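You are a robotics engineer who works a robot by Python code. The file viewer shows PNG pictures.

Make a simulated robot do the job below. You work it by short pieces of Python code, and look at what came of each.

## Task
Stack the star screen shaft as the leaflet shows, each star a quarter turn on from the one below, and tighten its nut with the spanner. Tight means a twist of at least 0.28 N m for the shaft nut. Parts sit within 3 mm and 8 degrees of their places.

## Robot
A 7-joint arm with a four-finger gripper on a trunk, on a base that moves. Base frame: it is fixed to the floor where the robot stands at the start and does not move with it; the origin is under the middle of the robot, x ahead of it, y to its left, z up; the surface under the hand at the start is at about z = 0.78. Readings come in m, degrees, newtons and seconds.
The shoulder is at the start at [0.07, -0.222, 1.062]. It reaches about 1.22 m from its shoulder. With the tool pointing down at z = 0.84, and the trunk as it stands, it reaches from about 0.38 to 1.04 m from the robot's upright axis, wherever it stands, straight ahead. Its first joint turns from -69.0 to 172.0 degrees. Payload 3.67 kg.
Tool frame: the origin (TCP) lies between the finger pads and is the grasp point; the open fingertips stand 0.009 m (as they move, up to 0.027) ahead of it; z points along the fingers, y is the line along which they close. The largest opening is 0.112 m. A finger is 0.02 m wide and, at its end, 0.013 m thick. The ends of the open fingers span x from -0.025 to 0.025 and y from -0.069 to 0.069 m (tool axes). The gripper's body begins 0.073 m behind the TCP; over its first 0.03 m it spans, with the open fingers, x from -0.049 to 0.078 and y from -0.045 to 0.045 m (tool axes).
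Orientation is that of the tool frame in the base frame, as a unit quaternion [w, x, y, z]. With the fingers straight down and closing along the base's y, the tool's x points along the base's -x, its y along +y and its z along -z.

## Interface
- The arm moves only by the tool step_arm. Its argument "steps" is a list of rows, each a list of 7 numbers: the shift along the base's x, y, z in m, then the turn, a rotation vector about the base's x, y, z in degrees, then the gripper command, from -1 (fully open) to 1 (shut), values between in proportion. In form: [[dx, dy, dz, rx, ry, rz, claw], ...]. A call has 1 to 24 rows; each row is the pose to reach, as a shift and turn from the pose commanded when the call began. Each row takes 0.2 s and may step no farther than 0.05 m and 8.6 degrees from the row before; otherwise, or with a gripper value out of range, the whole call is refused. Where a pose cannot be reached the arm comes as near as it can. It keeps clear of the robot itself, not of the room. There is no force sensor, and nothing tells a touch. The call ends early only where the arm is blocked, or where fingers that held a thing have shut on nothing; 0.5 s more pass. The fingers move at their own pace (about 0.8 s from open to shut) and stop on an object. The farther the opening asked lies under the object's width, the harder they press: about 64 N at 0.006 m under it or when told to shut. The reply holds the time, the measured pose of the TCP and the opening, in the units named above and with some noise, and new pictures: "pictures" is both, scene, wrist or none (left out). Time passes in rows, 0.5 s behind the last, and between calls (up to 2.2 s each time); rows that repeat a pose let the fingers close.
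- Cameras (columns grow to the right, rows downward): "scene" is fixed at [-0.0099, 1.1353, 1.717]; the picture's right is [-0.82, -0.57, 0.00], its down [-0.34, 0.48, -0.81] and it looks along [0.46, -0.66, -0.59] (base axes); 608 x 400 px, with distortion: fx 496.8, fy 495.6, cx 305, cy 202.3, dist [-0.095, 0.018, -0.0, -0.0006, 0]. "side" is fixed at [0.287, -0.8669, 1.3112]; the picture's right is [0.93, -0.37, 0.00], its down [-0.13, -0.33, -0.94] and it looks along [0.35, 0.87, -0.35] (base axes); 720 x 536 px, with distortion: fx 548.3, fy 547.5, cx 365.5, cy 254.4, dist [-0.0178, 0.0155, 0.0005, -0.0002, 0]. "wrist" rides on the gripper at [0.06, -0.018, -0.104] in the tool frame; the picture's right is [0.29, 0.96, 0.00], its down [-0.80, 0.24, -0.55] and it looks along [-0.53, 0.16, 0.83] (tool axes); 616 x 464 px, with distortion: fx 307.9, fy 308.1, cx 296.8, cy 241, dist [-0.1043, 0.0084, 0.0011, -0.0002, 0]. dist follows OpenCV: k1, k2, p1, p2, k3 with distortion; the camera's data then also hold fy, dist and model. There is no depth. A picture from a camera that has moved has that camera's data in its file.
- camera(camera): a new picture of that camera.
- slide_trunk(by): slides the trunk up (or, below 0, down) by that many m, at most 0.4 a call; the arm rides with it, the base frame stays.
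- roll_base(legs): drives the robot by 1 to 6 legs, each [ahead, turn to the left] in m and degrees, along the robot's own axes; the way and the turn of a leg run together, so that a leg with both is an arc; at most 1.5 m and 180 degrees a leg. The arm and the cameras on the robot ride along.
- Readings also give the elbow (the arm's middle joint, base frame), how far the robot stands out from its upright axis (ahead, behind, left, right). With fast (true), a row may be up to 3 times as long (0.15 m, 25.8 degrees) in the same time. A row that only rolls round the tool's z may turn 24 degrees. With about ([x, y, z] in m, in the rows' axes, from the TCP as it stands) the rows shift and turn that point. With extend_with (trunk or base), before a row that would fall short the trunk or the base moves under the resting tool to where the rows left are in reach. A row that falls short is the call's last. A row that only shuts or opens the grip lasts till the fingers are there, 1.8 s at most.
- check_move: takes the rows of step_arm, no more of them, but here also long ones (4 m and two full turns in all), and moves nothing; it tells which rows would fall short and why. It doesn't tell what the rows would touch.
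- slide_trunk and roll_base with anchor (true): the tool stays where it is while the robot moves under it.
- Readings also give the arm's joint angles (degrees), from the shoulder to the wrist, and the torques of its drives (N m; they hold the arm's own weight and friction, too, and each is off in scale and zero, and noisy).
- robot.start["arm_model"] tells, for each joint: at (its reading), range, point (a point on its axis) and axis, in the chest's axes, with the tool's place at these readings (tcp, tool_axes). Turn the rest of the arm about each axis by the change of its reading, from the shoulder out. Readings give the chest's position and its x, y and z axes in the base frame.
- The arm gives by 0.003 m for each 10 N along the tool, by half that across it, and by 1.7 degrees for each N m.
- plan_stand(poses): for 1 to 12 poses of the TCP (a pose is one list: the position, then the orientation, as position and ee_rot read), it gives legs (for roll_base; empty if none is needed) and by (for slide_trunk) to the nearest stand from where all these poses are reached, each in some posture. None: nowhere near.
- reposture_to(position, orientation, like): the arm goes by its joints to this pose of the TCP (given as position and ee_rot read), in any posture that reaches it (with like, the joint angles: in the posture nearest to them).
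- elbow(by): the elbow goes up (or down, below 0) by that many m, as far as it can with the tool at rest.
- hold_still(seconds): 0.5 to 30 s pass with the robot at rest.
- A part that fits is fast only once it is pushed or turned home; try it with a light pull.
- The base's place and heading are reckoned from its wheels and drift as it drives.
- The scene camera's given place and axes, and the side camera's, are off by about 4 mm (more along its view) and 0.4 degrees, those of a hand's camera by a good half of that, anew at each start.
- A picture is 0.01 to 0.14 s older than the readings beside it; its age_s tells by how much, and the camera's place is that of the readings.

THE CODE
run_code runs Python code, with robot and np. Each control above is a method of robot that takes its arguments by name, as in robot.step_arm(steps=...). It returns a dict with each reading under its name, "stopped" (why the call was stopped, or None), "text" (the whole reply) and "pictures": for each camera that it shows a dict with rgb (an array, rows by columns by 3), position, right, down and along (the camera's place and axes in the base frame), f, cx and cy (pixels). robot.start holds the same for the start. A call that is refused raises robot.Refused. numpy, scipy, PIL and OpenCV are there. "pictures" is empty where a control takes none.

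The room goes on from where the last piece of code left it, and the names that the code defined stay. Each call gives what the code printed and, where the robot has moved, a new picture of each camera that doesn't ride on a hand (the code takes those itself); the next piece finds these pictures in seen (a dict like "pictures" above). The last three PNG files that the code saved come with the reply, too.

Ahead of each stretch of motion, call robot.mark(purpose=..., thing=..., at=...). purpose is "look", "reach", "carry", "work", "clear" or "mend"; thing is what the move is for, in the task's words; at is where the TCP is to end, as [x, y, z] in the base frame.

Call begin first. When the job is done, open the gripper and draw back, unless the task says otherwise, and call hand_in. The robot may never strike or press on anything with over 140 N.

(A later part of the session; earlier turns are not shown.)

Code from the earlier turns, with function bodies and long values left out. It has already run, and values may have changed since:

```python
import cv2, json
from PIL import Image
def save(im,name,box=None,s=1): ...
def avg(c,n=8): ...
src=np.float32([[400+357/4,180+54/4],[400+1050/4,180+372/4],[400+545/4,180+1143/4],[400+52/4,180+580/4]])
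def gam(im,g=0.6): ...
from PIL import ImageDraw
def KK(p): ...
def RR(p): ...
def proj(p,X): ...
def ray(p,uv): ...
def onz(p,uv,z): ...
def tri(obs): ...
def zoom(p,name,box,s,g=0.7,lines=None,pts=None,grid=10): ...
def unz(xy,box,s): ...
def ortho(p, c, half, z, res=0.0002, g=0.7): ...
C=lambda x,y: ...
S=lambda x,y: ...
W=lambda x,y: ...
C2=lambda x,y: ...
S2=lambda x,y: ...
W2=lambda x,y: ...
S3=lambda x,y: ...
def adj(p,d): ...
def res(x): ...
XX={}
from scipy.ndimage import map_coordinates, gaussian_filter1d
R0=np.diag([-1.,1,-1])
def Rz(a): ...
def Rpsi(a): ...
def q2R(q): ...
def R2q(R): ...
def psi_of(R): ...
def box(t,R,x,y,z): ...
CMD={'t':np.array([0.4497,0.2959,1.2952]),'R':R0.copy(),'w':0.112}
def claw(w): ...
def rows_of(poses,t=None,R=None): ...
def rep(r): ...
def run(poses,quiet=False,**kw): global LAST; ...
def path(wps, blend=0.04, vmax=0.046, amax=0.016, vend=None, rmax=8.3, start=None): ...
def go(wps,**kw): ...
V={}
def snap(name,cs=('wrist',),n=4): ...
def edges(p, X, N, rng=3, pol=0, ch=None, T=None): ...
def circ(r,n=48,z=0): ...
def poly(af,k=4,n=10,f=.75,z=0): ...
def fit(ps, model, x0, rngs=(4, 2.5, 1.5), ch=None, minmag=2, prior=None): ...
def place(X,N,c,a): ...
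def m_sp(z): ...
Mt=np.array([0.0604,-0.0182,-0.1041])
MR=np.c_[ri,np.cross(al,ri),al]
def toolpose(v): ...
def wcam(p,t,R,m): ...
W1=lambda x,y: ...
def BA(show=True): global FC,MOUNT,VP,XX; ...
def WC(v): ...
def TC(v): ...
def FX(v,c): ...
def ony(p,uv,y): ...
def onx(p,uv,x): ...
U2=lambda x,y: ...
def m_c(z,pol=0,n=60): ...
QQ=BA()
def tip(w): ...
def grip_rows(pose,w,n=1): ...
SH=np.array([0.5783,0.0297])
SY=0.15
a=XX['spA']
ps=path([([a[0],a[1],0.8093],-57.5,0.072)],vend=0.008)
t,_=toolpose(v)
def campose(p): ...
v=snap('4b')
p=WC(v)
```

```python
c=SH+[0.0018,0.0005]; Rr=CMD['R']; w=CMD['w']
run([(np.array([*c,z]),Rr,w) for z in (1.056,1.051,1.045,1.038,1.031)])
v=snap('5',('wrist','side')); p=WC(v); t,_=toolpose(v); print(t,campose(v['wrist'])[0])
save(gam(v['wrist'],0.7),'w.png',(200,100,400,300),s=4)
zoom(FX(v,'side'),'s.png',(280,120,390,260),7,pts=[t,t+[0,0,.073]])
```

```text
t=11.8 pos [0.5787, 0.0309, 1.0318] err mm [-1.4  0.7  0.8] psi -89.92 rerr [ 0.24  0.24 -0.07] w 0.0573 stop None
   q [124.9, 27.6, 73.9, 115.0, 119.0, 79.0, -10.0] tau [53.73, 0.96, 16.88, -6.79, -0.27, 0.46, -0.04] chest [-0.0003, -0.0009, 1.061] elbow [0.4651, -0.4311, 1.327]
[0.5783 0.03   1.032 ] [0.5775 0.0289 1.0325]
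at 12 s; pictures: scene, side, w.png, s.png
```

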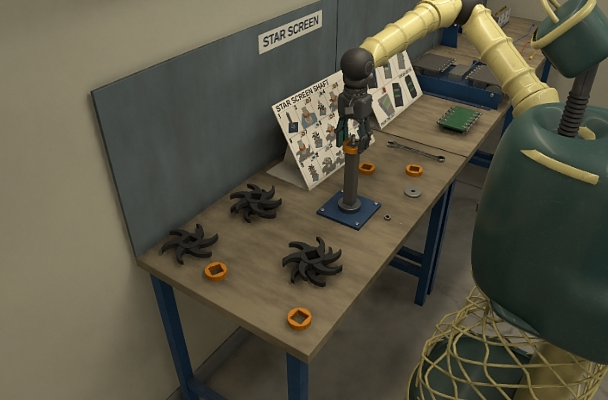

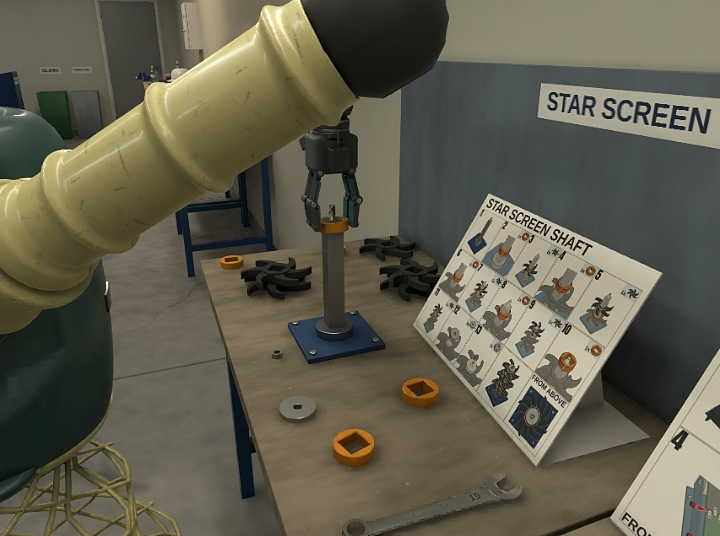

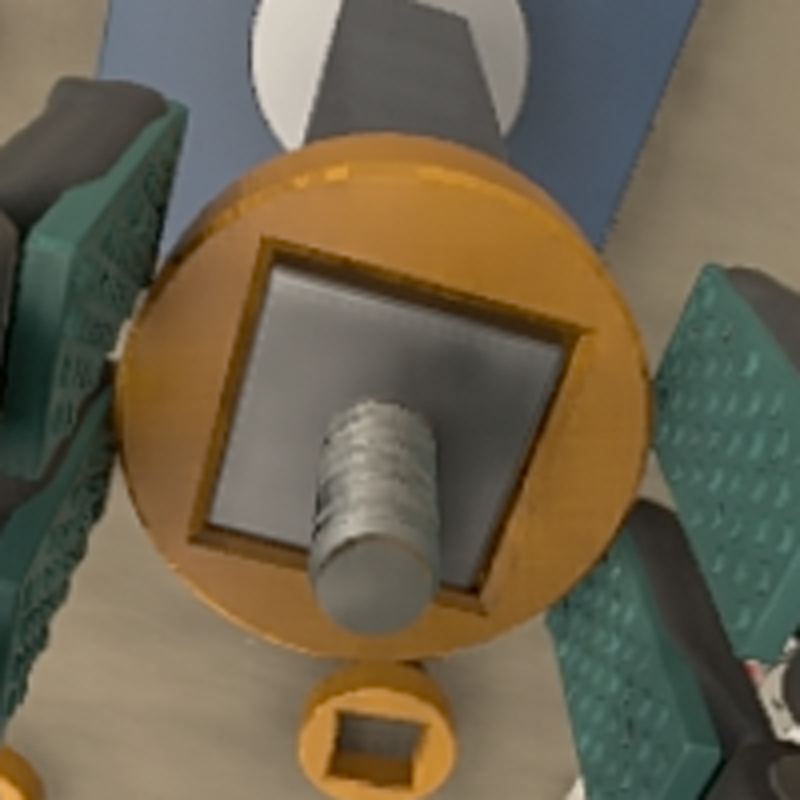

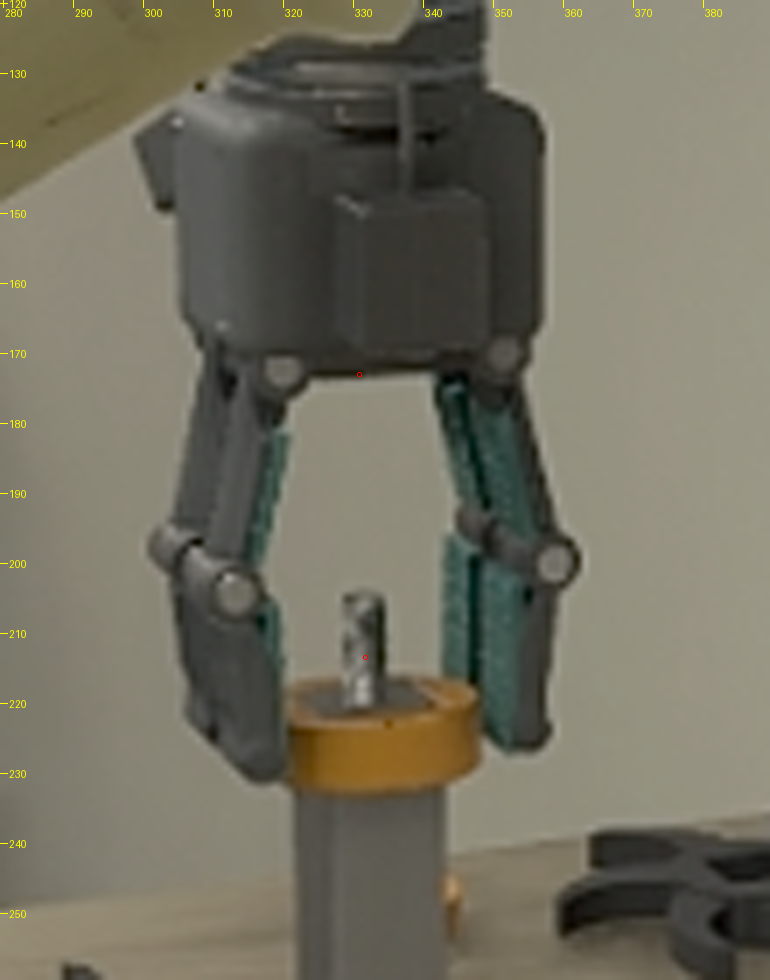

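```python
l3=tri([(QQ['side'],src[0]-.375),(QQ['scene'],unz((425,137),(130,60),3))]); print(l3)
ex=XX['lf2']-XX['lf1']; ey=l3[0]-XX['lf1']; print(np.linalg.norm(ex),np.linalg.norm(ey),ex@ey)
def leaf(p,u0,u1,v0,v1,res=.00012):
    a=np.arange(u0,u1,res/np.linalg.norm(ex)); b=np.arange(v1,v0,-res/np.linalg.norm(ey))
    uv=proj(p,XX['lf1']+a[None,:,None]*ex+b[:,None,None]*ey).astype(np.float32)
    return cv2.remap(gam(p,.8),uv[...,0],uv[...,1],cv2.INTER_CUBIC)
save(np.hstack([leaf(QQ['2'],0,.2,0,.33),leaf(QQ['side'],.78,.98,0,.33)]),'l.png')
o=ortho(QQ['0'],XX['st1'],0.09,0.8265,0.00015,g=0.5).astype(float)
cc=(601,596)
m=np.mean([cv2.warpAffine(o,cv2.getRotationMatrix2D(cc,-53.2+60*k,1),(1200,1200),borderMode=cv2.BORDER_REPLICATE) for k in range(6)],0)
pol=np.array([(32,-9.5),(42.5,-12.8),(51.7,-13),(60,-9.8),(69.4,-4.8),(81.5,1.9),(81,-4.7),(71.5,-12.8),(64.4,-21.1),(55.7,-30),(46.6,-38.9),(32,-52)])
ARM=np.c_[pol[:,0]*np.cos(np.radians(pol[:,1])),pol[:,0]*np.sin(np.radians(pol[:,1]))]/1e3
im=Image.fromarray(m.astype(np.uint8)); d=ImageDraw.Draw(im); d.line([(cc[0]-y/.00015,cc[1]-x/.00015) for x,y in ARM],fill=(0,255,0)); im.save('o2.png')
```

```text
(array([0.8886, 0.0038, 1.0479]), [array([ 0.1, -0.1]), array([0. , 0.1])])
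0.4219982320098788 0.3008063148117796 0.0005829087176030412
at 12 s; pictures: l.png, o2.png
```

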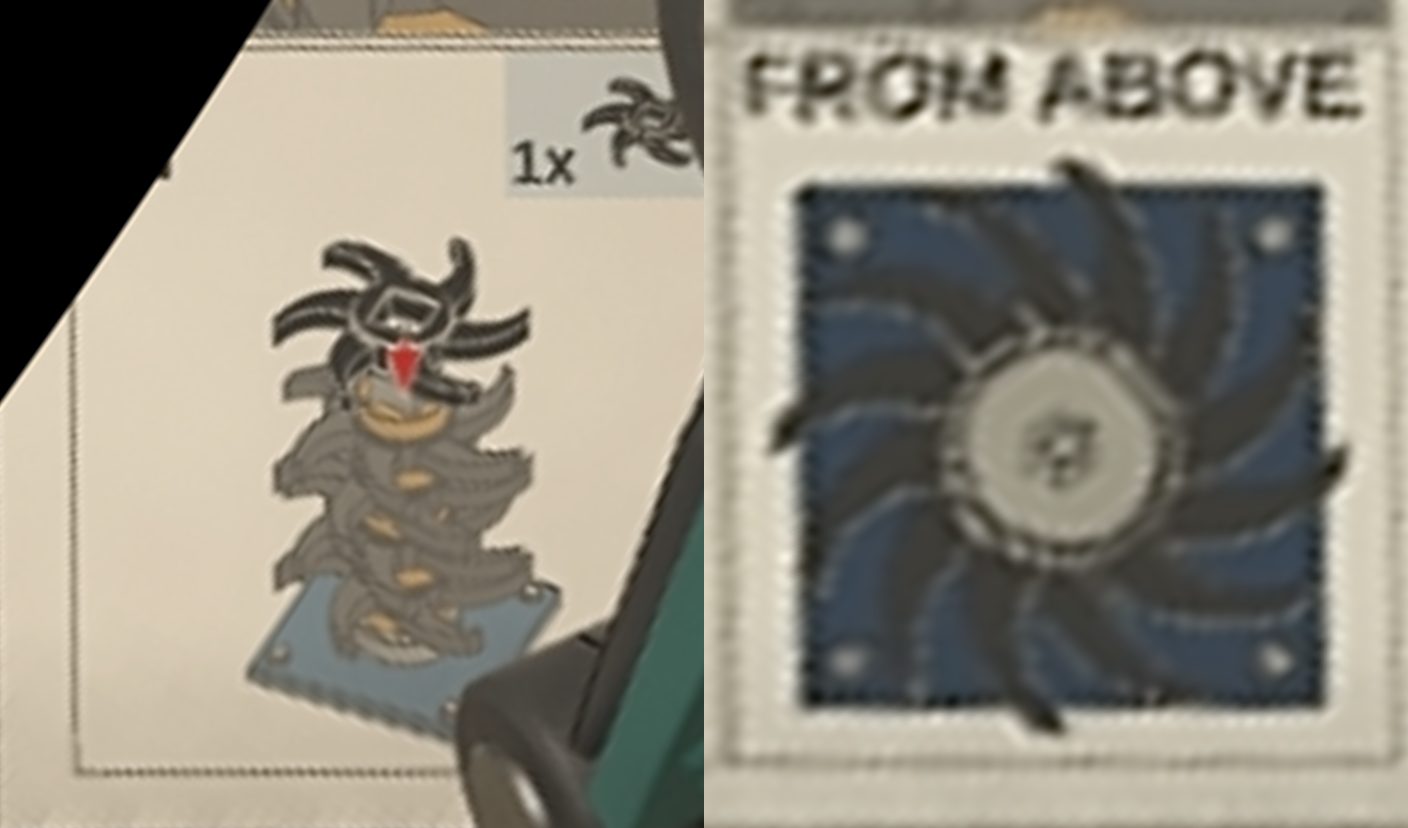

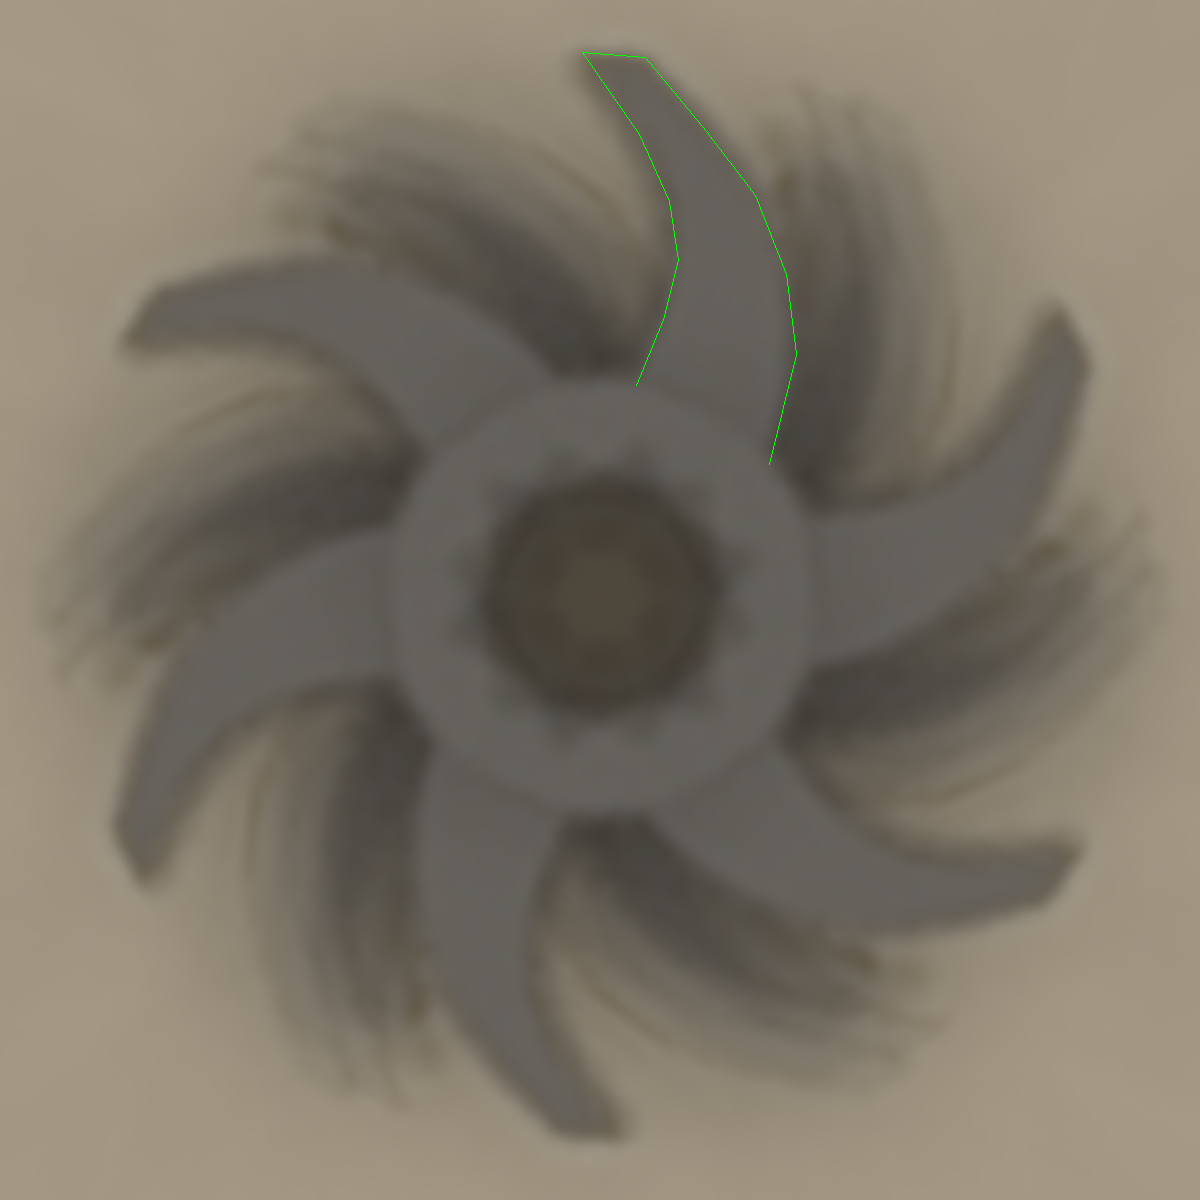

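```python
from scipy.interpolate import CubicSpline
def dens(P,n=40):
    s=np.r_[0,np.cumsum(np.linalg.norm(np.diff(P,axis=0),axis=1))]; q=np.linspace(0,s[-1],n)
    return np.stack([np.polyval(np.polyfit(s,P[:,k],3),q) for k in range(2)],1)
CONC=dens(ARM[:6],80); CONV=dens(ARM[6:],80)
def R2(a): return Rz(a)[:2,:2]
for s0 in (.034,.037,.040,.044):
    out=[]
    for b in range(8,32,2):
        A=np.r_[CONC,CONV]@R2(b); m=((A[:,0]>s0)&(A[:,0]<s0+.02))|((A[:,0]>s0+.03)&(A[:,0]<s0+.05)); A=A[m]
        out.append((b,round(np.ptp(A[:,1])*1e3,1),round((A[:,1].max()+A[:,1].min())*500,1),round(A[A[:,1].argmin(),0]*1e3)))
    print(s0,[tuple(float(q) for q in o) for o in out])
def star_lines(c,al,z=None):
    z=c[2] if z is None else z; L=[]
    for k in range(6):
        A=np.r_[CONC,CONV]@R2(al+60*k).T+c[:2]; L.append(np.c_[A,np.full(len(A),z-.002)])
    X=circ(.032)[0]+[c[0],c[1],z]; L.append(np.r_[X,X[:1]])
    L.append(np.array([[1,1,0],[1,-1,0],[-1,-1,0],[-1,1,0],[1,1,0]])*.0165@Rz(al).T+[c[0],c[1],z])
    return L
im=Image.new('RGB',(1000,1000),'white'); d=ImageDraw.Draw(im); T=lambda A:[(500-q[1]*5000,550-q[0]*5000) for q in A]
for L in star_lines(np.zeros(3),-16): d.line(T(L),fill='black')
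for w,col in((.0205,'red'),(.036,'blue')):
    for sg in(1,-1):
        for x0 in(.037,.067):
            y0=-.029+sg*w/2;y1=y0+sg*.013; d.line(T([(x0,y0),(x0+.02,y0),(x0+.02,y1),(x0,y1),(x0,y0)]),fill=col)
im.save('g.png')
```

```text
0.034 [(8.0, 26.0, -21.6, 38.0), (10.0, 24.6, -23.7, 38.0), (12.0, 23.1, -25.8, 38.0), (14.0, 21.6, -27.8, 39.0), (16.0, 21.2, -29.4, 39.0), (18.0, 20.4, -31.1, 39.0), (20.0, 20.2, -32.6, 39.0), (22.0, 19.5, -34.3, 40.0), (24.0, 19.3, -35.8, 40.0), (26.0, 18.6, -37.6, 41.0), (28.0, 18.0, -39.3, 41.0), (30.0, 17.4, -41.1, 42.0)]
0.037 [(8.0, 26.0, -21.6, 38.0), (10.0, 24.6, -23.7, 38.0), (12.0, 23.1, -25.8, 38.0), (14.0, 21.6, -27.8, 39.0), (16.0, 20.2, -29.9, 39.0), (18.0, 18.8, -31.9, 39.0), (20.0, 17.8, -33.8, 39.0), (22.0, 17.5, -35.3, 40.0), (24.0, 16.9, -37.0, 40.0), (26.0, 16.3, -38.7, 41.0), (28.0, 16.1, -40.3, 41.0), (30.0, 15.5, -42.0, 42.0)]
0.04 [(8.0, 26.0, -21.6, 41.0), (10.0, 24.5, -23.7, 40.0), (12.0, 23.0, -25.7, 41.0), (14.0, 21.6, -27.8, 40.0), (16.0, 20.2, -29.9, 41.0), (18.0, 18.8, -31.9, 40.0), (20.0, 17.5, -34.0, 40.0), (22.0, 16.1, -36.0, 40.0), (24.0, 15.3, -37.8, 41.0), (26.0, 14.7, -39.5, 41.0), (28.0, 14.4, -41.1, 41.0), (30.0, 13.9, -42.8, 42.0)]
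0.044 [(8.0, 25.6, -21.4, 44.0), (10.0, 24.1, -23.4, 45.0), (12.0, 22.7, -25.6, 44.0), (14.0, 21.2, -27.6, 45.0), (16.0, 19.9, -29.7, 44.0), (18.0, 18.5, -31.8, 44.0), (20.0, 17.2, -33.9, 45.0), (22.0, 15.9, -35.9, 45.0), (24.0, 14.8, -38.0, 44.0), (26.0, 13.6, -40.0, 44.0), (28.0, 12.5, -42.0, 44.0), (30.0, 12.0, -43.7, 44.0)]
at 12 s; pictures: g.png
```

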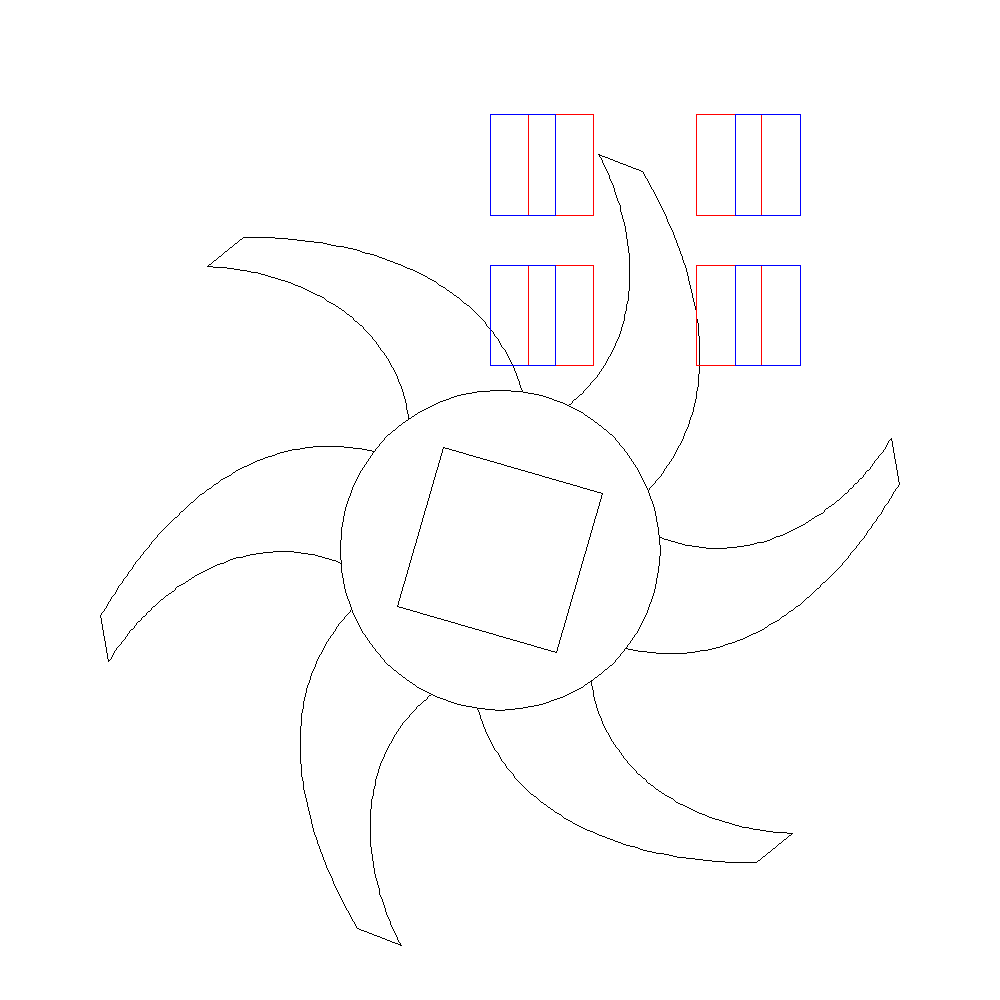

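```python
BETA=20; GOFF=np.array([0.0648,-0.0339])
def star_tcp(c,psi): return np.array(c[:2])+R2(psi)@GOFF
ps=path([([*c,0.987],None,None)],vend=0.01); run(ps+grip_rows(ps[-1],0.072))
v=snap('6',('wrist','side')); zoom(FX(v,'side'),'s.png',(270,150,400,370),5)
psi=53.2-120+BETA; g=star_tcp(XX['st1'],psi)
robot.mark(purpose='reach',thing='first star',at=[*g,0.835])
go([([*c,1.10],None,0.072),([0.56,0.20,1.09],-65,0.04),([*g,0.96],psi,0.026),([*g,0.876],psi,0.026)],blend=[.02,.07,.04],vend=0.01)
v=snap('7'); p=WC(v); print(toolpose(v)[0]-CMD['t'])
zoom(p,'w.png',(0,0,616,400),2,g=.5,lines=star_lines(XX['st1'],53.2),grid=0)
```

```text
t=13.4 pos [0.5801, 0.0322, 0.9864] err mm [-0.   2.  -0.6] psi -90.00 rerr [-0.24  0.08 -0.15] w 0.0717 stop None
   q [122.8, 26.9, 71.5, 116.6, 115.4, 76.0, -8.4] tau [56.41, 2.54, 18.15, -5.65, 0.15, 0.41, 0.09] chest [-0.0002, -0.0008, 1.061] elbow [0.4803, -0.4275, 1.31]
15 rows
t=16.6 pos [0.5496, 0.2397, 0.8743] err mm [ 0.1 -0.5 -1.7] psi -47.03 rerr [-0.11  0.05 -0.23] w 0.0264 stop None
   q [110.9, 3.5, 74.3, 105.1, 107.3, 71.7, -37.1] tau [61.69, 8.56, 20.6, -3.29, -0.07, 0.4, 0.18] chest [-0.0002, -0.0008, 1.0609] elbow [0.5583, -0.2188, 1.2389]
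[-0.0004 -0.0006 -0.0008]
at 17 s; pictures: scene, side, s.png, w.png
```

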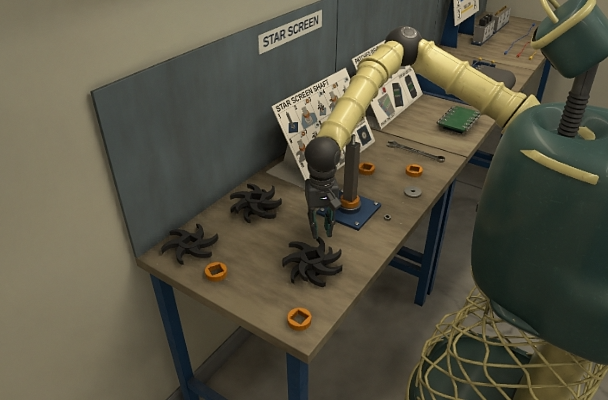

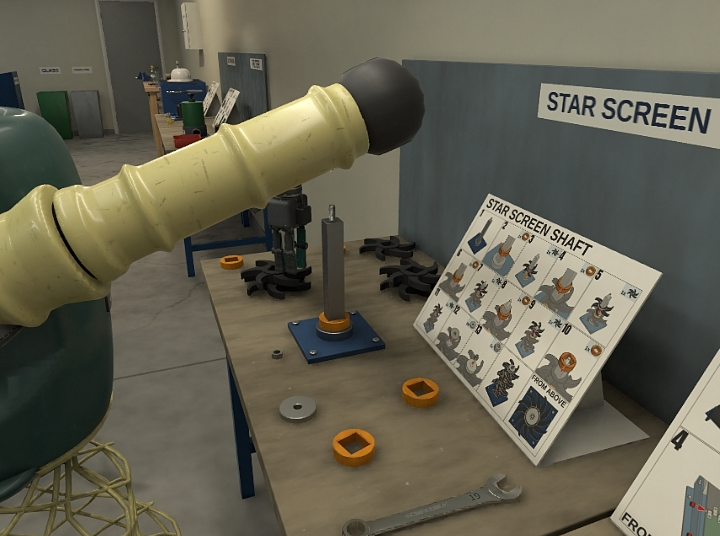

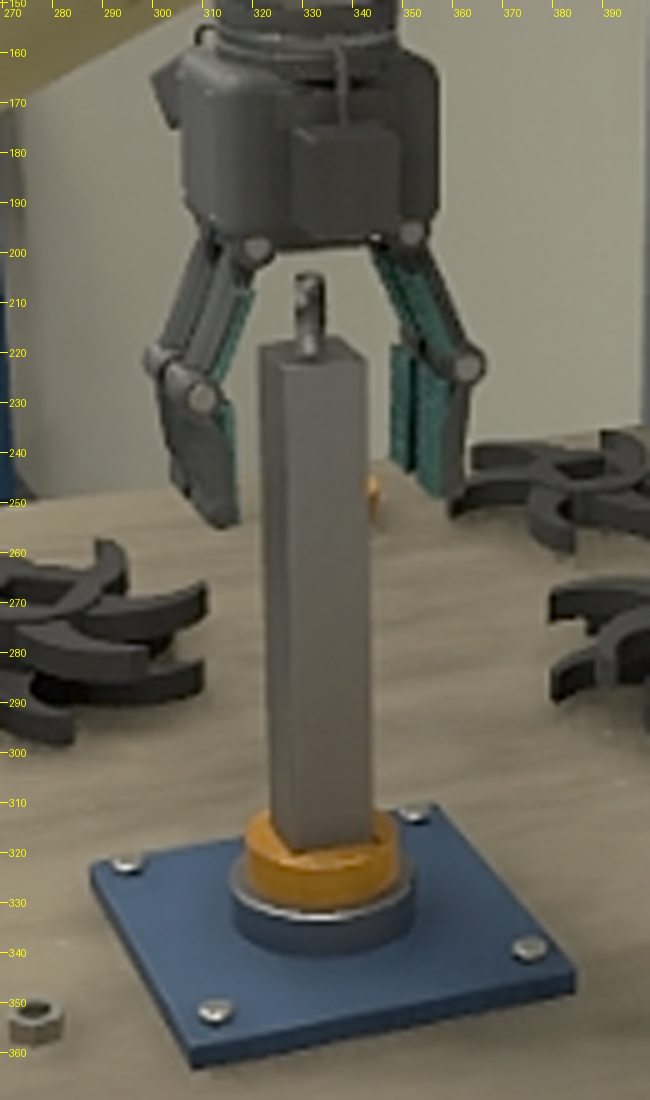

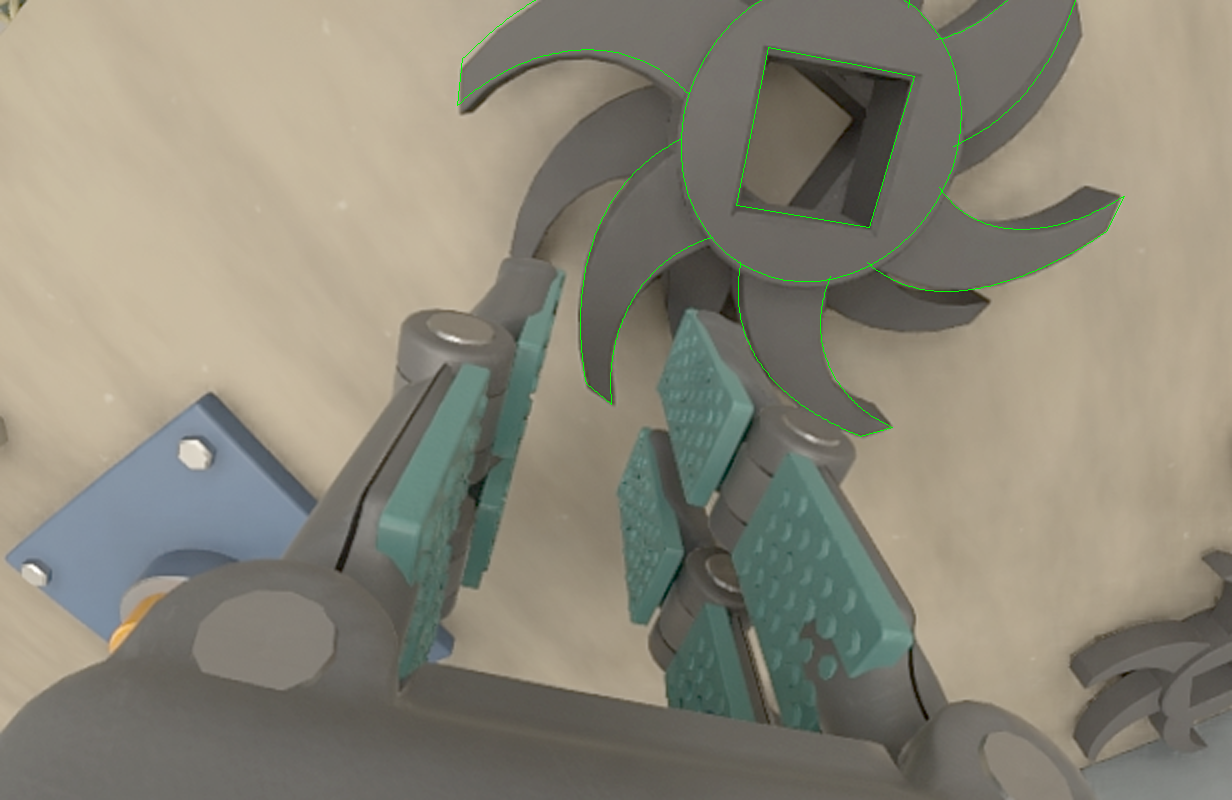

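```python
def nrm(A):
    t=np.gradient(A,axis=0); t/=np.linalg.norm(t,axis=1)[:,None]; return np.c_[-t[:,1],t[:,0]]
SA=np.r_[CONC[10:-3:4],CONV[3:-12:4],ARM[5]+np.array([[.35],[.5],[.65]])*(ARM[6]-ARM[5])]; SN=np.r_[nrm(CONC)[10:-3:4],nrm(CONV)[3:-12:4],np.tile(nrm(ARM[5:7])[0],(3,1))]
SX=np.vstack([np.c_[SA@R2(60*k).T,np.full(len(SA),-.002)] for k in range(6)]); SNN=np.vstack([np.c_[SN@R2(60*k).T,np.zeros(len(SA))] for k in range(6)])
def fit_star(p,c,al,rngs=(6,3,2,1.5),bottom=False):
    X,N=place(SX,SNN,np.array(c),al); back=((p['position']-X)*N).sum(1)<0
    A=SX.copy(); A[~back,2]=-.022; m=np.ones(len(A),bool) if bottom else back
    def mod(x): return (*place(A[m],SNN[m],[x[0],x[1],c[2]],x[2]),1)
    x,q=fit(p,mod,[c[0],c[1],al],rngs=rngs,minmag=8); return np.array([x[0],x[1],c[2]]),x[2],q
print(fit_star(p,XX['st1'],53.2,bottom=True))
cs,al,q=fit_star(p,XX['st1'],53.2); print(cs,al,q)
psi=al-120+BETA; g=star_tcp(cs,psi)+[0.0003,0.0004]
ps=path([([*g,0.836],psi,0.026)],vend=0.008); run(ps+grip_rows(ps[-1],0.0))
v=snap('8'); p=WC(v); print(toolpose(v)[0]-CMD['t'])
cs2,al2,q=fit_star(p,cs,al); print(cs2,al2,q)
zoom(p,'w.png',(150,0,616,300),3,g=.5,lines=star_lines(cs2,al2),grid=0)
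```

```text
(array([0.5304, 0.3101, 0.8286]), np.float64(53.20444145712814), (86, 0.47))
[0.5302 0.3101 0.8286] 53.29481978093823 (58, 0.43)
t=18.2 pos [0.5485, 0.2405, 0.8367] err mm [-1.8  0.4  0.7] psi -46.52 rerr [-0.26 -0.01  0.19] w 0.0192 stop None
   q [108.7, 2.8, 71.9, 105.1, 104.7, 69.5, -36.9] tau [60.94, 6.69, 20.38, -3.75, 0.26, 0.45, 0.04] chest [-0.0002, -0.0008, 1.0609] elbow [0.567, -0.2129, 1.2179]
[-0.0015 -0.0004 -0.0001]
[0.5275 0.3125 0.8286] 51.87128910266622 (26, 0.48)
at 18 s; pictures: scene, side, w.png
```

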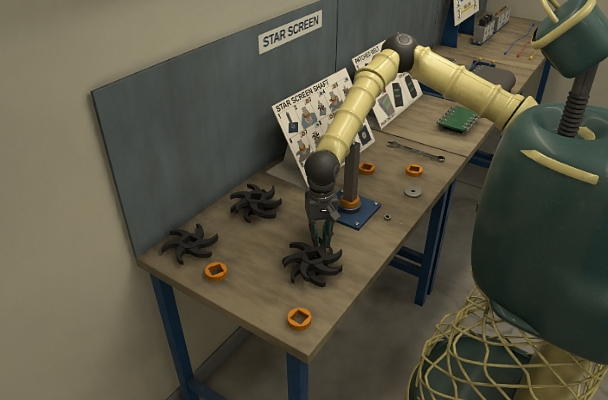

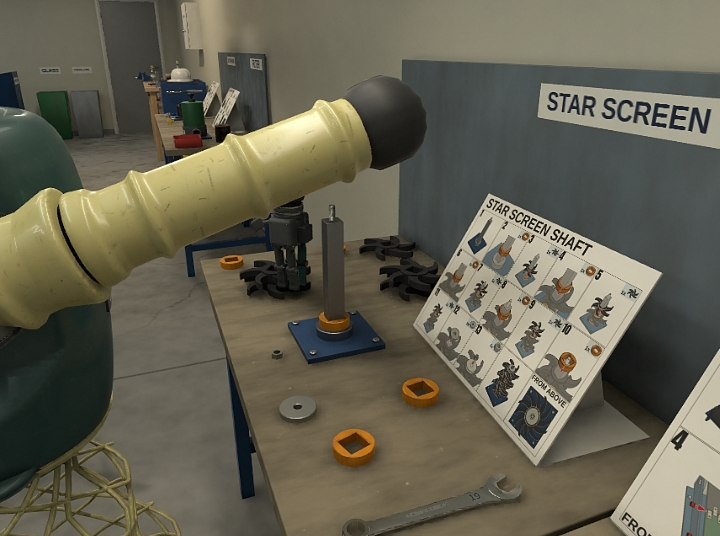

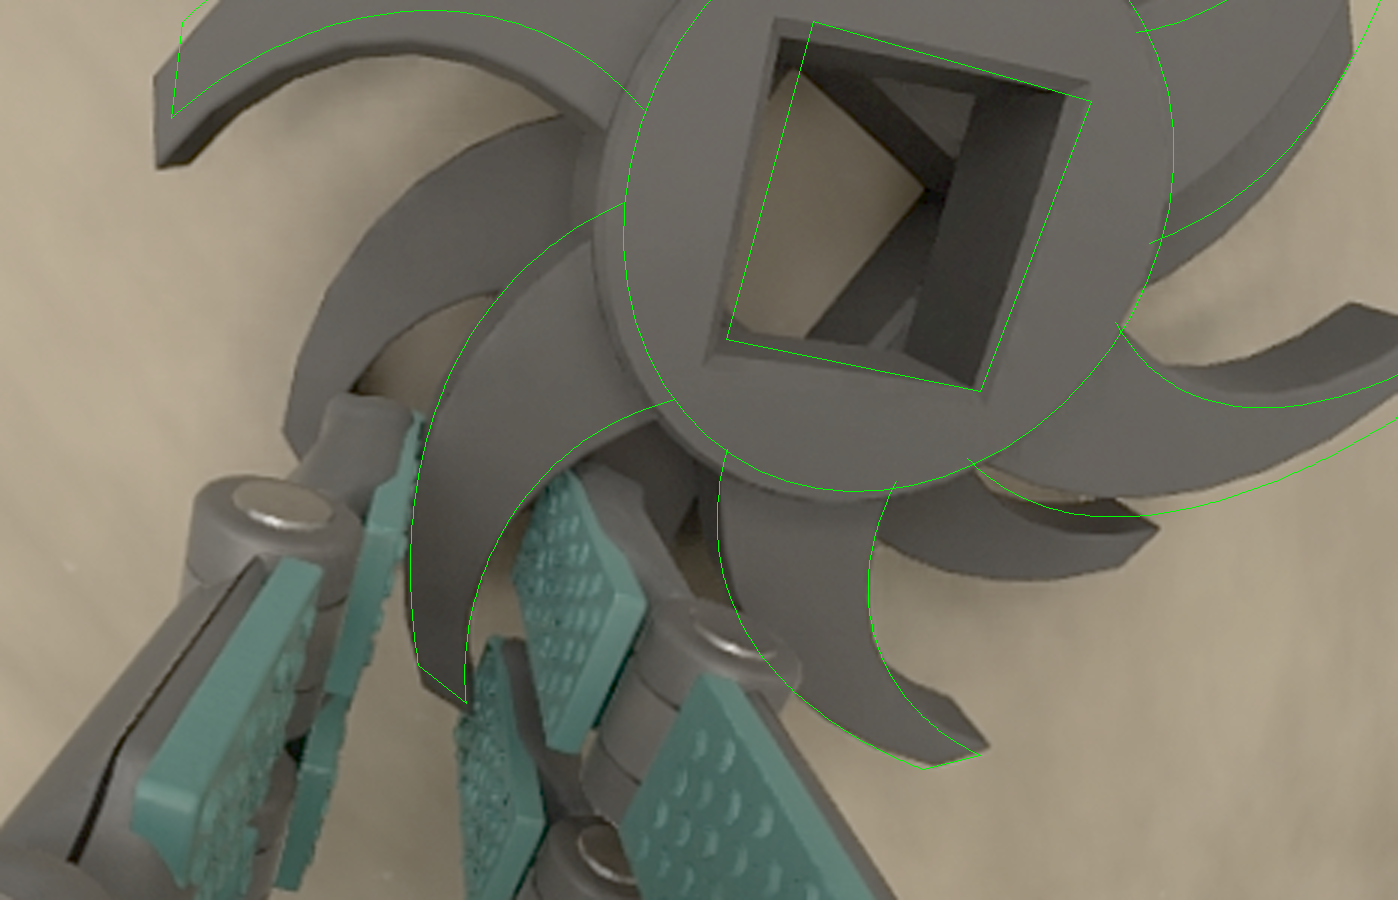

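```python
robot.mark(purpose='carry',thing='first star',at=[*star_tcp(SH,-100),0.97])
r=robot.slide_trunk(by=0.16); LAST=r; CMD['t']=CMD['t']+[0,0,0.16]; rep(r)
v=snap('9',('wrist','side','scene')); p=TC(v)
def coarse(p,c,al,dxy=.008,da=10,st=.001,sa=1.):
    im=cv2.GaussianBlur(np.log(p['rgb'].astype(float).mean(2)+10),(0,0),1.2); best=(-1e9,)
    g=np.arange(-dxy,dxy+1e-9,st); D=np.stack(np.meshgrid(g,g,[0.]),-1).reshape(-1,1,3)
    for a in np.arange(al-da,al+da+.01,sa):
        X,N=place(SX,SNN,np.array(c),a); back=((p['position']-X)*N).sum(1)<0; X[~back,2]-=.02
        uo=proj(p,X+N*.0015+D); ui=proj(p,X-N*.0015+D)
        ok=(uo[...,0]>0)&(uo[...,1]>0)&(uo[...,0]<im.shape[1])&(uo[...,1]<im.shape[0])
        s=((map_coordinates(im,[uo[...,1],uo[...,0]],order=1,mode='nearest')-map_coordinates(im,[ui[...,1],ui[...,0]],order=1,mode='nearest'))*ok).sum(1)
        k=s.argmax()
        if s[k]>best[0]: best=(s[k],np.array(c)+D[k,0],a)
    return best[1],best[2]
ch,ah=coarse(p,[-GOFF[0],-GOFF[1],-0.0074],120-BETA); print(ch,ah)
ch,ah,q=fit_star(p,ch,ah,rngs=(3,2)); print(ch,ah,q)
zoom(p,'w.png',(150,0,616,300),3,g=.5,lines=star_lines(ch,ah),grid=0)
t,Rm=toolpose(v); cw=t+Rm@R0.T@ch; aw=ah+psi_of(Rm); print(cw,aw)
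a1=zoom(FX(v,'side'),None,(215,130,335,230),6,g=.5,lines=star_lines(cw,aw)); a2=zoom(FX(v,'scene'),None,(255,160,375,260),6,g=.5,lines=star_lines(cw,aw))
save(np.hstack([a1,a2]),'s.png')
save(ortho(p,ch,.04,ch[2],.0001,g=.45),'o.png')
```

```text
t=20.7 pos [0.5508, 0.2396, 0.9956] err mm [ 0.5 -0.5 -0.4] psi -46.52 rerr [-0.06  0.15  0.19] w 0.0192 stop None
   q [108.5, 2.9, 71.9, 105.1, 104.7, 69.5, -37.0] tau [64.17, 9.42, 21.58, -4.0, 0.16, 0.25, 0.08] chest [0.0007, -0.0008, 1.2207] elbow [0.569, -0.2128, 1.3758]
[-0.0658  0.0319 -0.0074] 101.0
[-0.0658  0.0326 -0.0074] 100.51002208104335 (54, 0.54)
[0.5292 0.3093 0.9879] 53.96106530226415
at 21 s; pictures: scene, side, w.png, s.png, o.png
```

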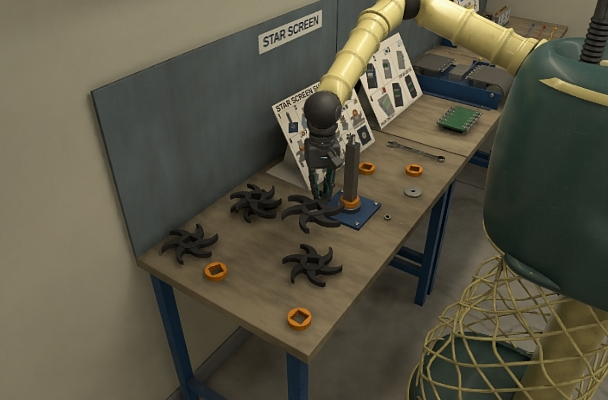

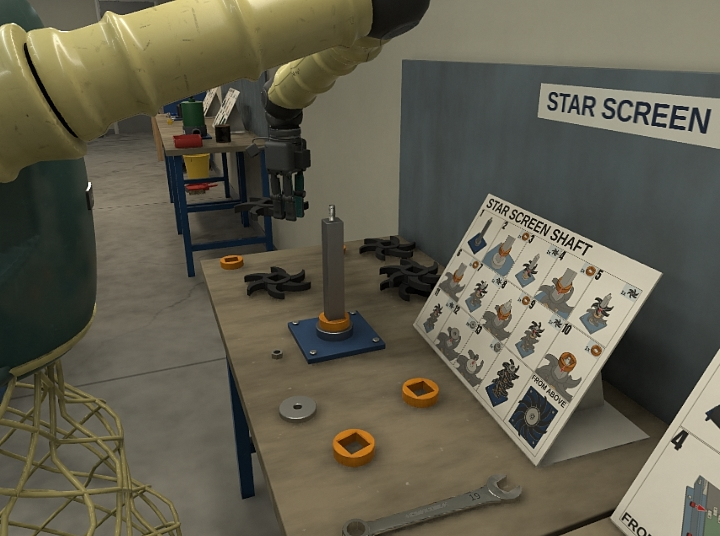

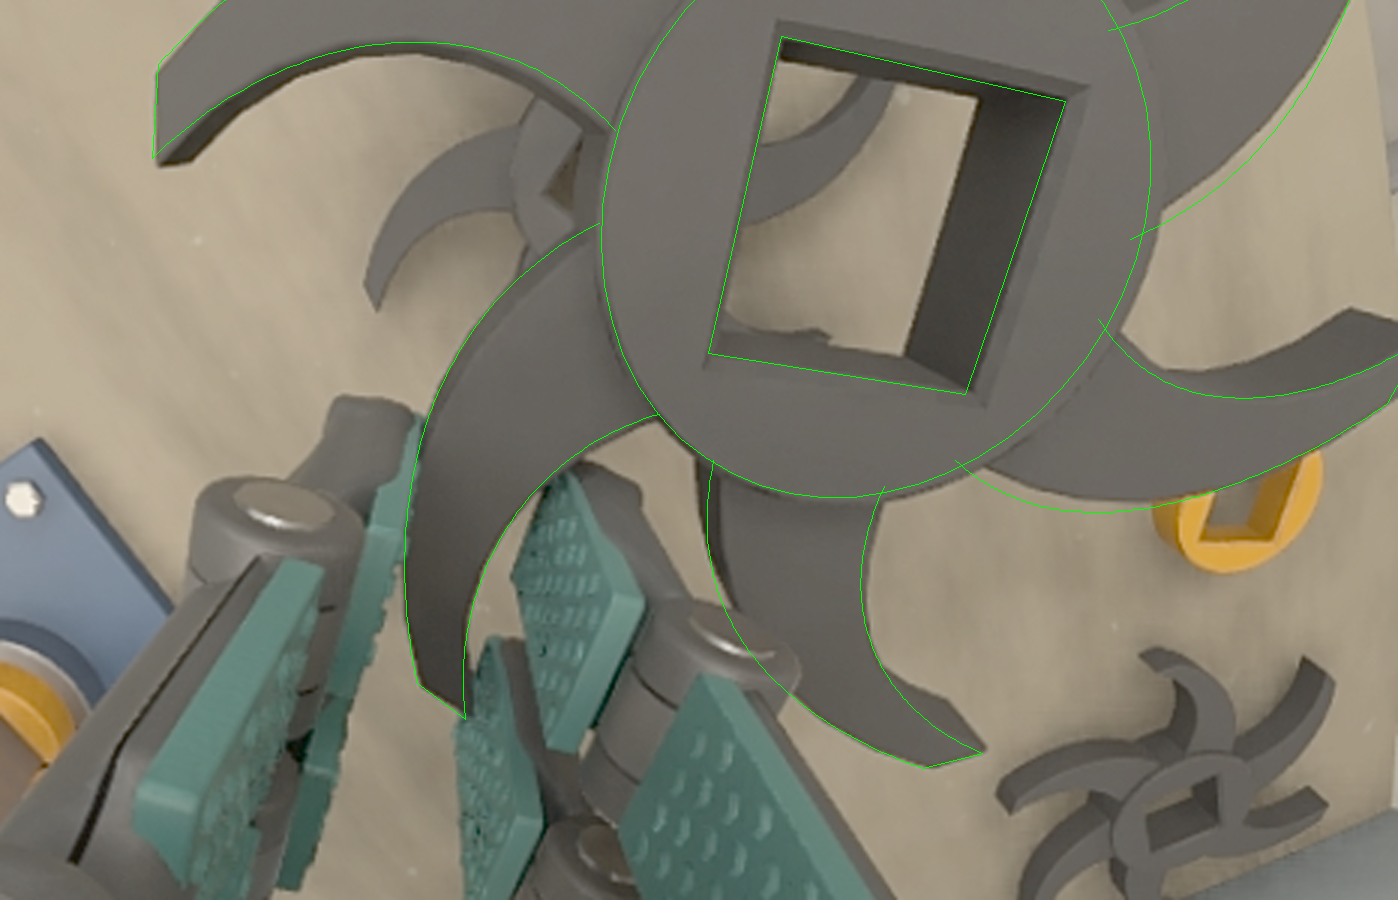

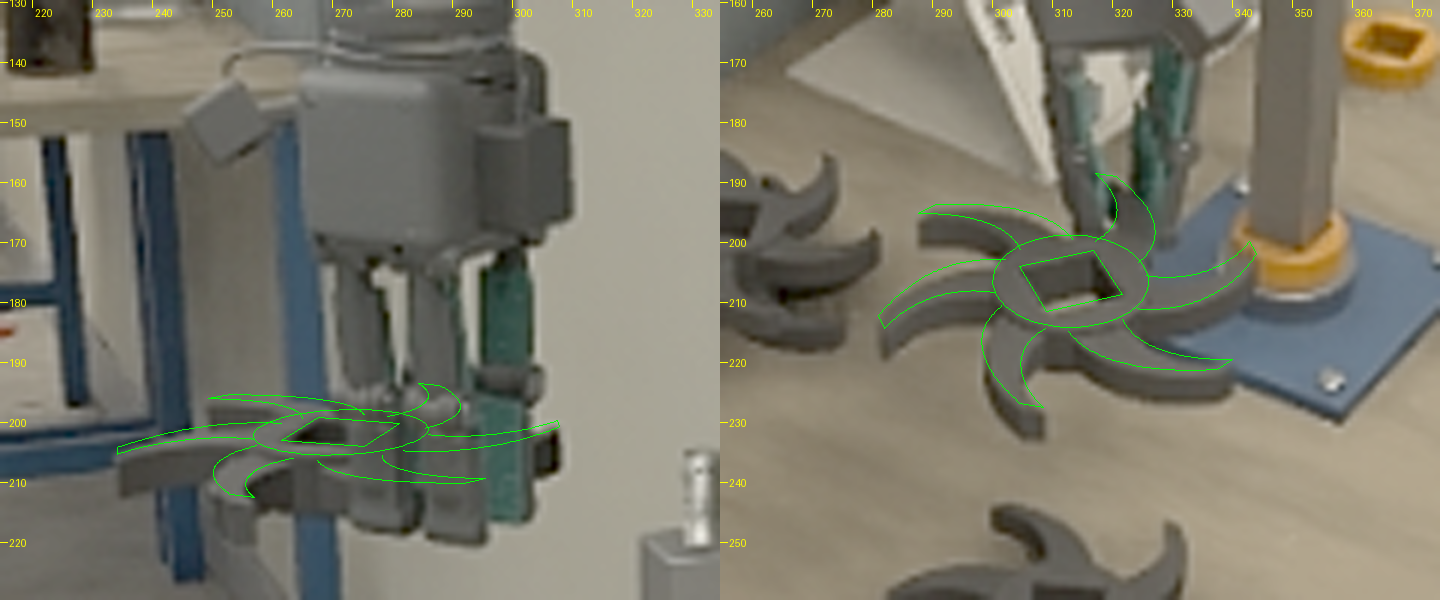

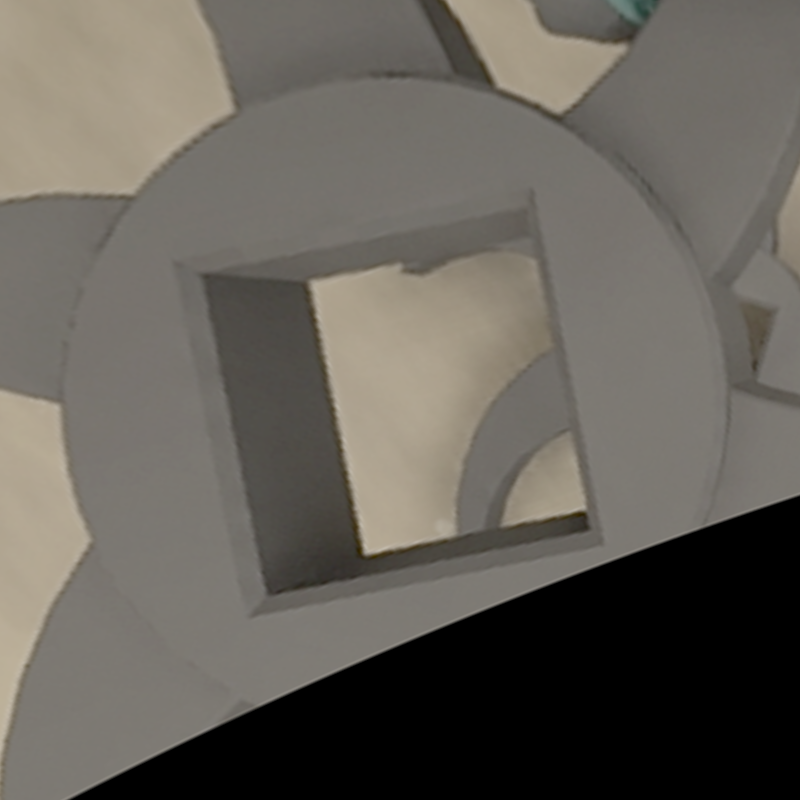

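```python
SX[:,2]=-0.0035
def fit_star(p,c,al,rngs=(6,3,2,1.5),bottom=True):
    X,N=place(SX,SNN,np.array(c),al); back=((p['position']-X)*N).sum(1)<0
    A=SX.copy(); A[~back,2]=-.0205; m=np.ones(len(A),bool) if bottom else back
    def mod(x): return (*place(A[m],SNN[m],[x[0],x[1],c[2]],x[2]),1)
    x,q=fit(p,mod,[c[0],c[1],al],rngs=rngs,minmag=8); return np.array([x[0],x[1],c[2]]),x[2],q
def fit_hole(p,c,al,rngs=(3,2,1.5)):
    def mod(x): return (*place(*poly(x[3],n=16,f=.8,z=-.0015),[x[0],x[1],c[2]],x[2]),0)
    x,q=fit(p,mod,[c[0],c[1],al,.0332],rngs=rngs,minmag=1,prior=[1,1,100,.0002]); return np.array([x[0],x[1],c[2]]),x[2],(x[3],q)
print(fit_star(p,ch,ah))
ch,ah,q=fit_hole(p,[-.0662,.0334,-.0074],101.3); print(ch,ah,q)
psi=SY-ah; g=SH-R2(psi)@ch[:2]; t=CMD['t']
go([([t[0],t[1]-.05,1.105],-60,None),([*g,1.105],psi,None),([*g,1.051-ch[2]],None,None)],blend=[.05,.02],vend=0.008)
v=snap('10',('wrist','side')); p=WC(v); t,Rm=toolpose(v); print(t-CMD['t'])
cw=t+Rm@R0.T@ch; print(cw,fit_hole(p,cw,ah+psi_of(Rm)))
def m_top(x): return (*place(*poly(x[3],n=12,f=.85),[x[0],x[1],1.0195],x[2]),0)
print(fit(p,m_c(1.0477),[*SH,.0053],prior=[1,1,.0001]))
save(np.hstack([ortho(p,SH,0.03,z,.0001,g=.5) for z in (cw[2],1.0477)]),'o.png')
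```

```text
(array([-0.0658,  0.0338, -0.0074]), np.float64(99.46265166698018), (56, 0.43))
[-0.0661  0.0337 -0.0074] 101.54851998710876 (np.float64(0.03347609754878427), (68, 0.1))
13 rows
t=23.9 pos [0.5314, -0.0296, 1.058] err mm [-0.8 -1.1 -0.4] psi -101.45 rerr [ 0.18  0.15 -0.05] w 0.0192 stop None
   q [121.6, 32.8, 63.7, 128.3, 107.1, 68.2, 7.5] tau [55.54, -0.34, 17.24, -3.92, -0.01, 0.34, -0.08] chest [0.0004, -0.001, 1.221] elbow [0.4642, -0.4747, 1.4492]
[-0.0004 -0.0016  0.0001]
[0.578  0.0281 1.0511] (array([0.578 , 0.0281, 1.0511]), np.float64(-0.043029231554470575), (np.float64(0.033464097527001115), (68, 0.11)))
(array([0.5802, 0.0294, 0.0051]), (55, 0.12))
at 24 s; pictures: scene, side, o.png
```

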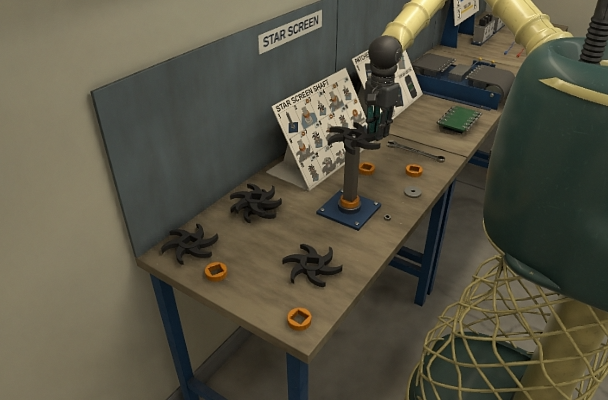

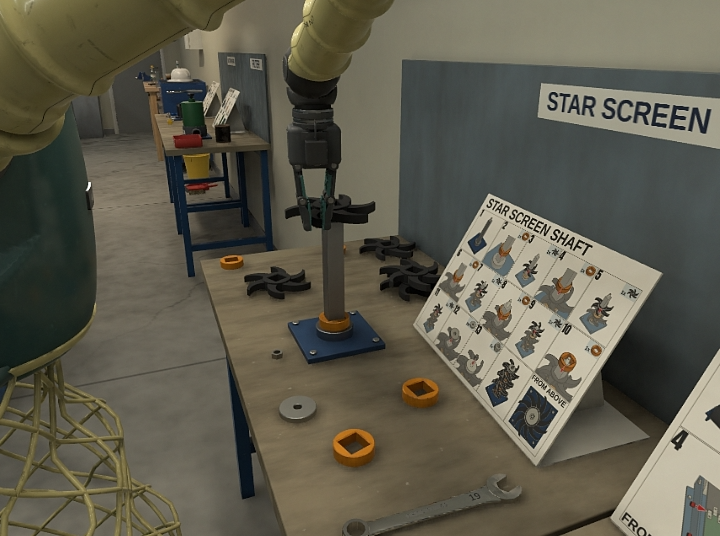

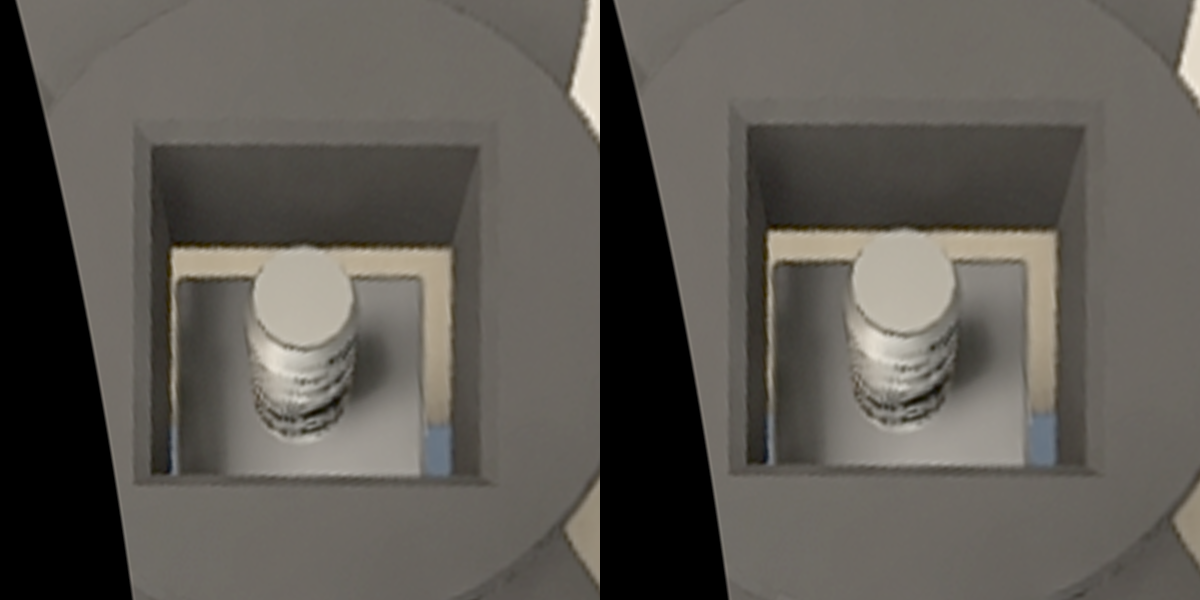

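```python
def sides(p,c,z,half,yaw=0,rng=5,pol=0,f=.5):
    X,N=place(*poly(2*half,n=9,f=f),[c[0],c[1],z],yaw); u,n,m=edges(p,X,N,rng,pol); Y=onz(p,u,z)
    return np.round(np.median((((Y-[c[0],c[1],z])*N).sum(1)).reshape(4,-1),1)*1e3,2)
print('hole bottom',sides(p,cw,cw[2]-.0225,.0166,pol=-1,f=.8,rng=3))
print('shaft top',sides(p,[.5795,.0294],1.0195,.0157,pol=1,f=.8,rng=3))
print(p['position'], campose(v['wrist'])[0], v['t'])
save(np.hstack([ortho(p,SH,0.03,z,.0001,g=.5) for z in (cw[2]-.0225,1.0195)]),'o.png')
zoom(p,'w.png',(0,0,616,400),2,g=.6,pts=list(XX.values()),grid=0)
zoom(FX(v,'side'),'s.png',(275,160,395,250),9,g=.5,lines=star_lines(cw,0))
```

```text
hole bottom [16.65 16.81 16.64 16.56]
shaft top [16.25 15.85 15.24 15.91]
[0.5273 0.0306 1.1632] [ 0.5321 -0.0309  1.0589] [ 0.5314 -0.0296  1.058 ]
at 24 s; pictures: o.png, w.png, s.png
```

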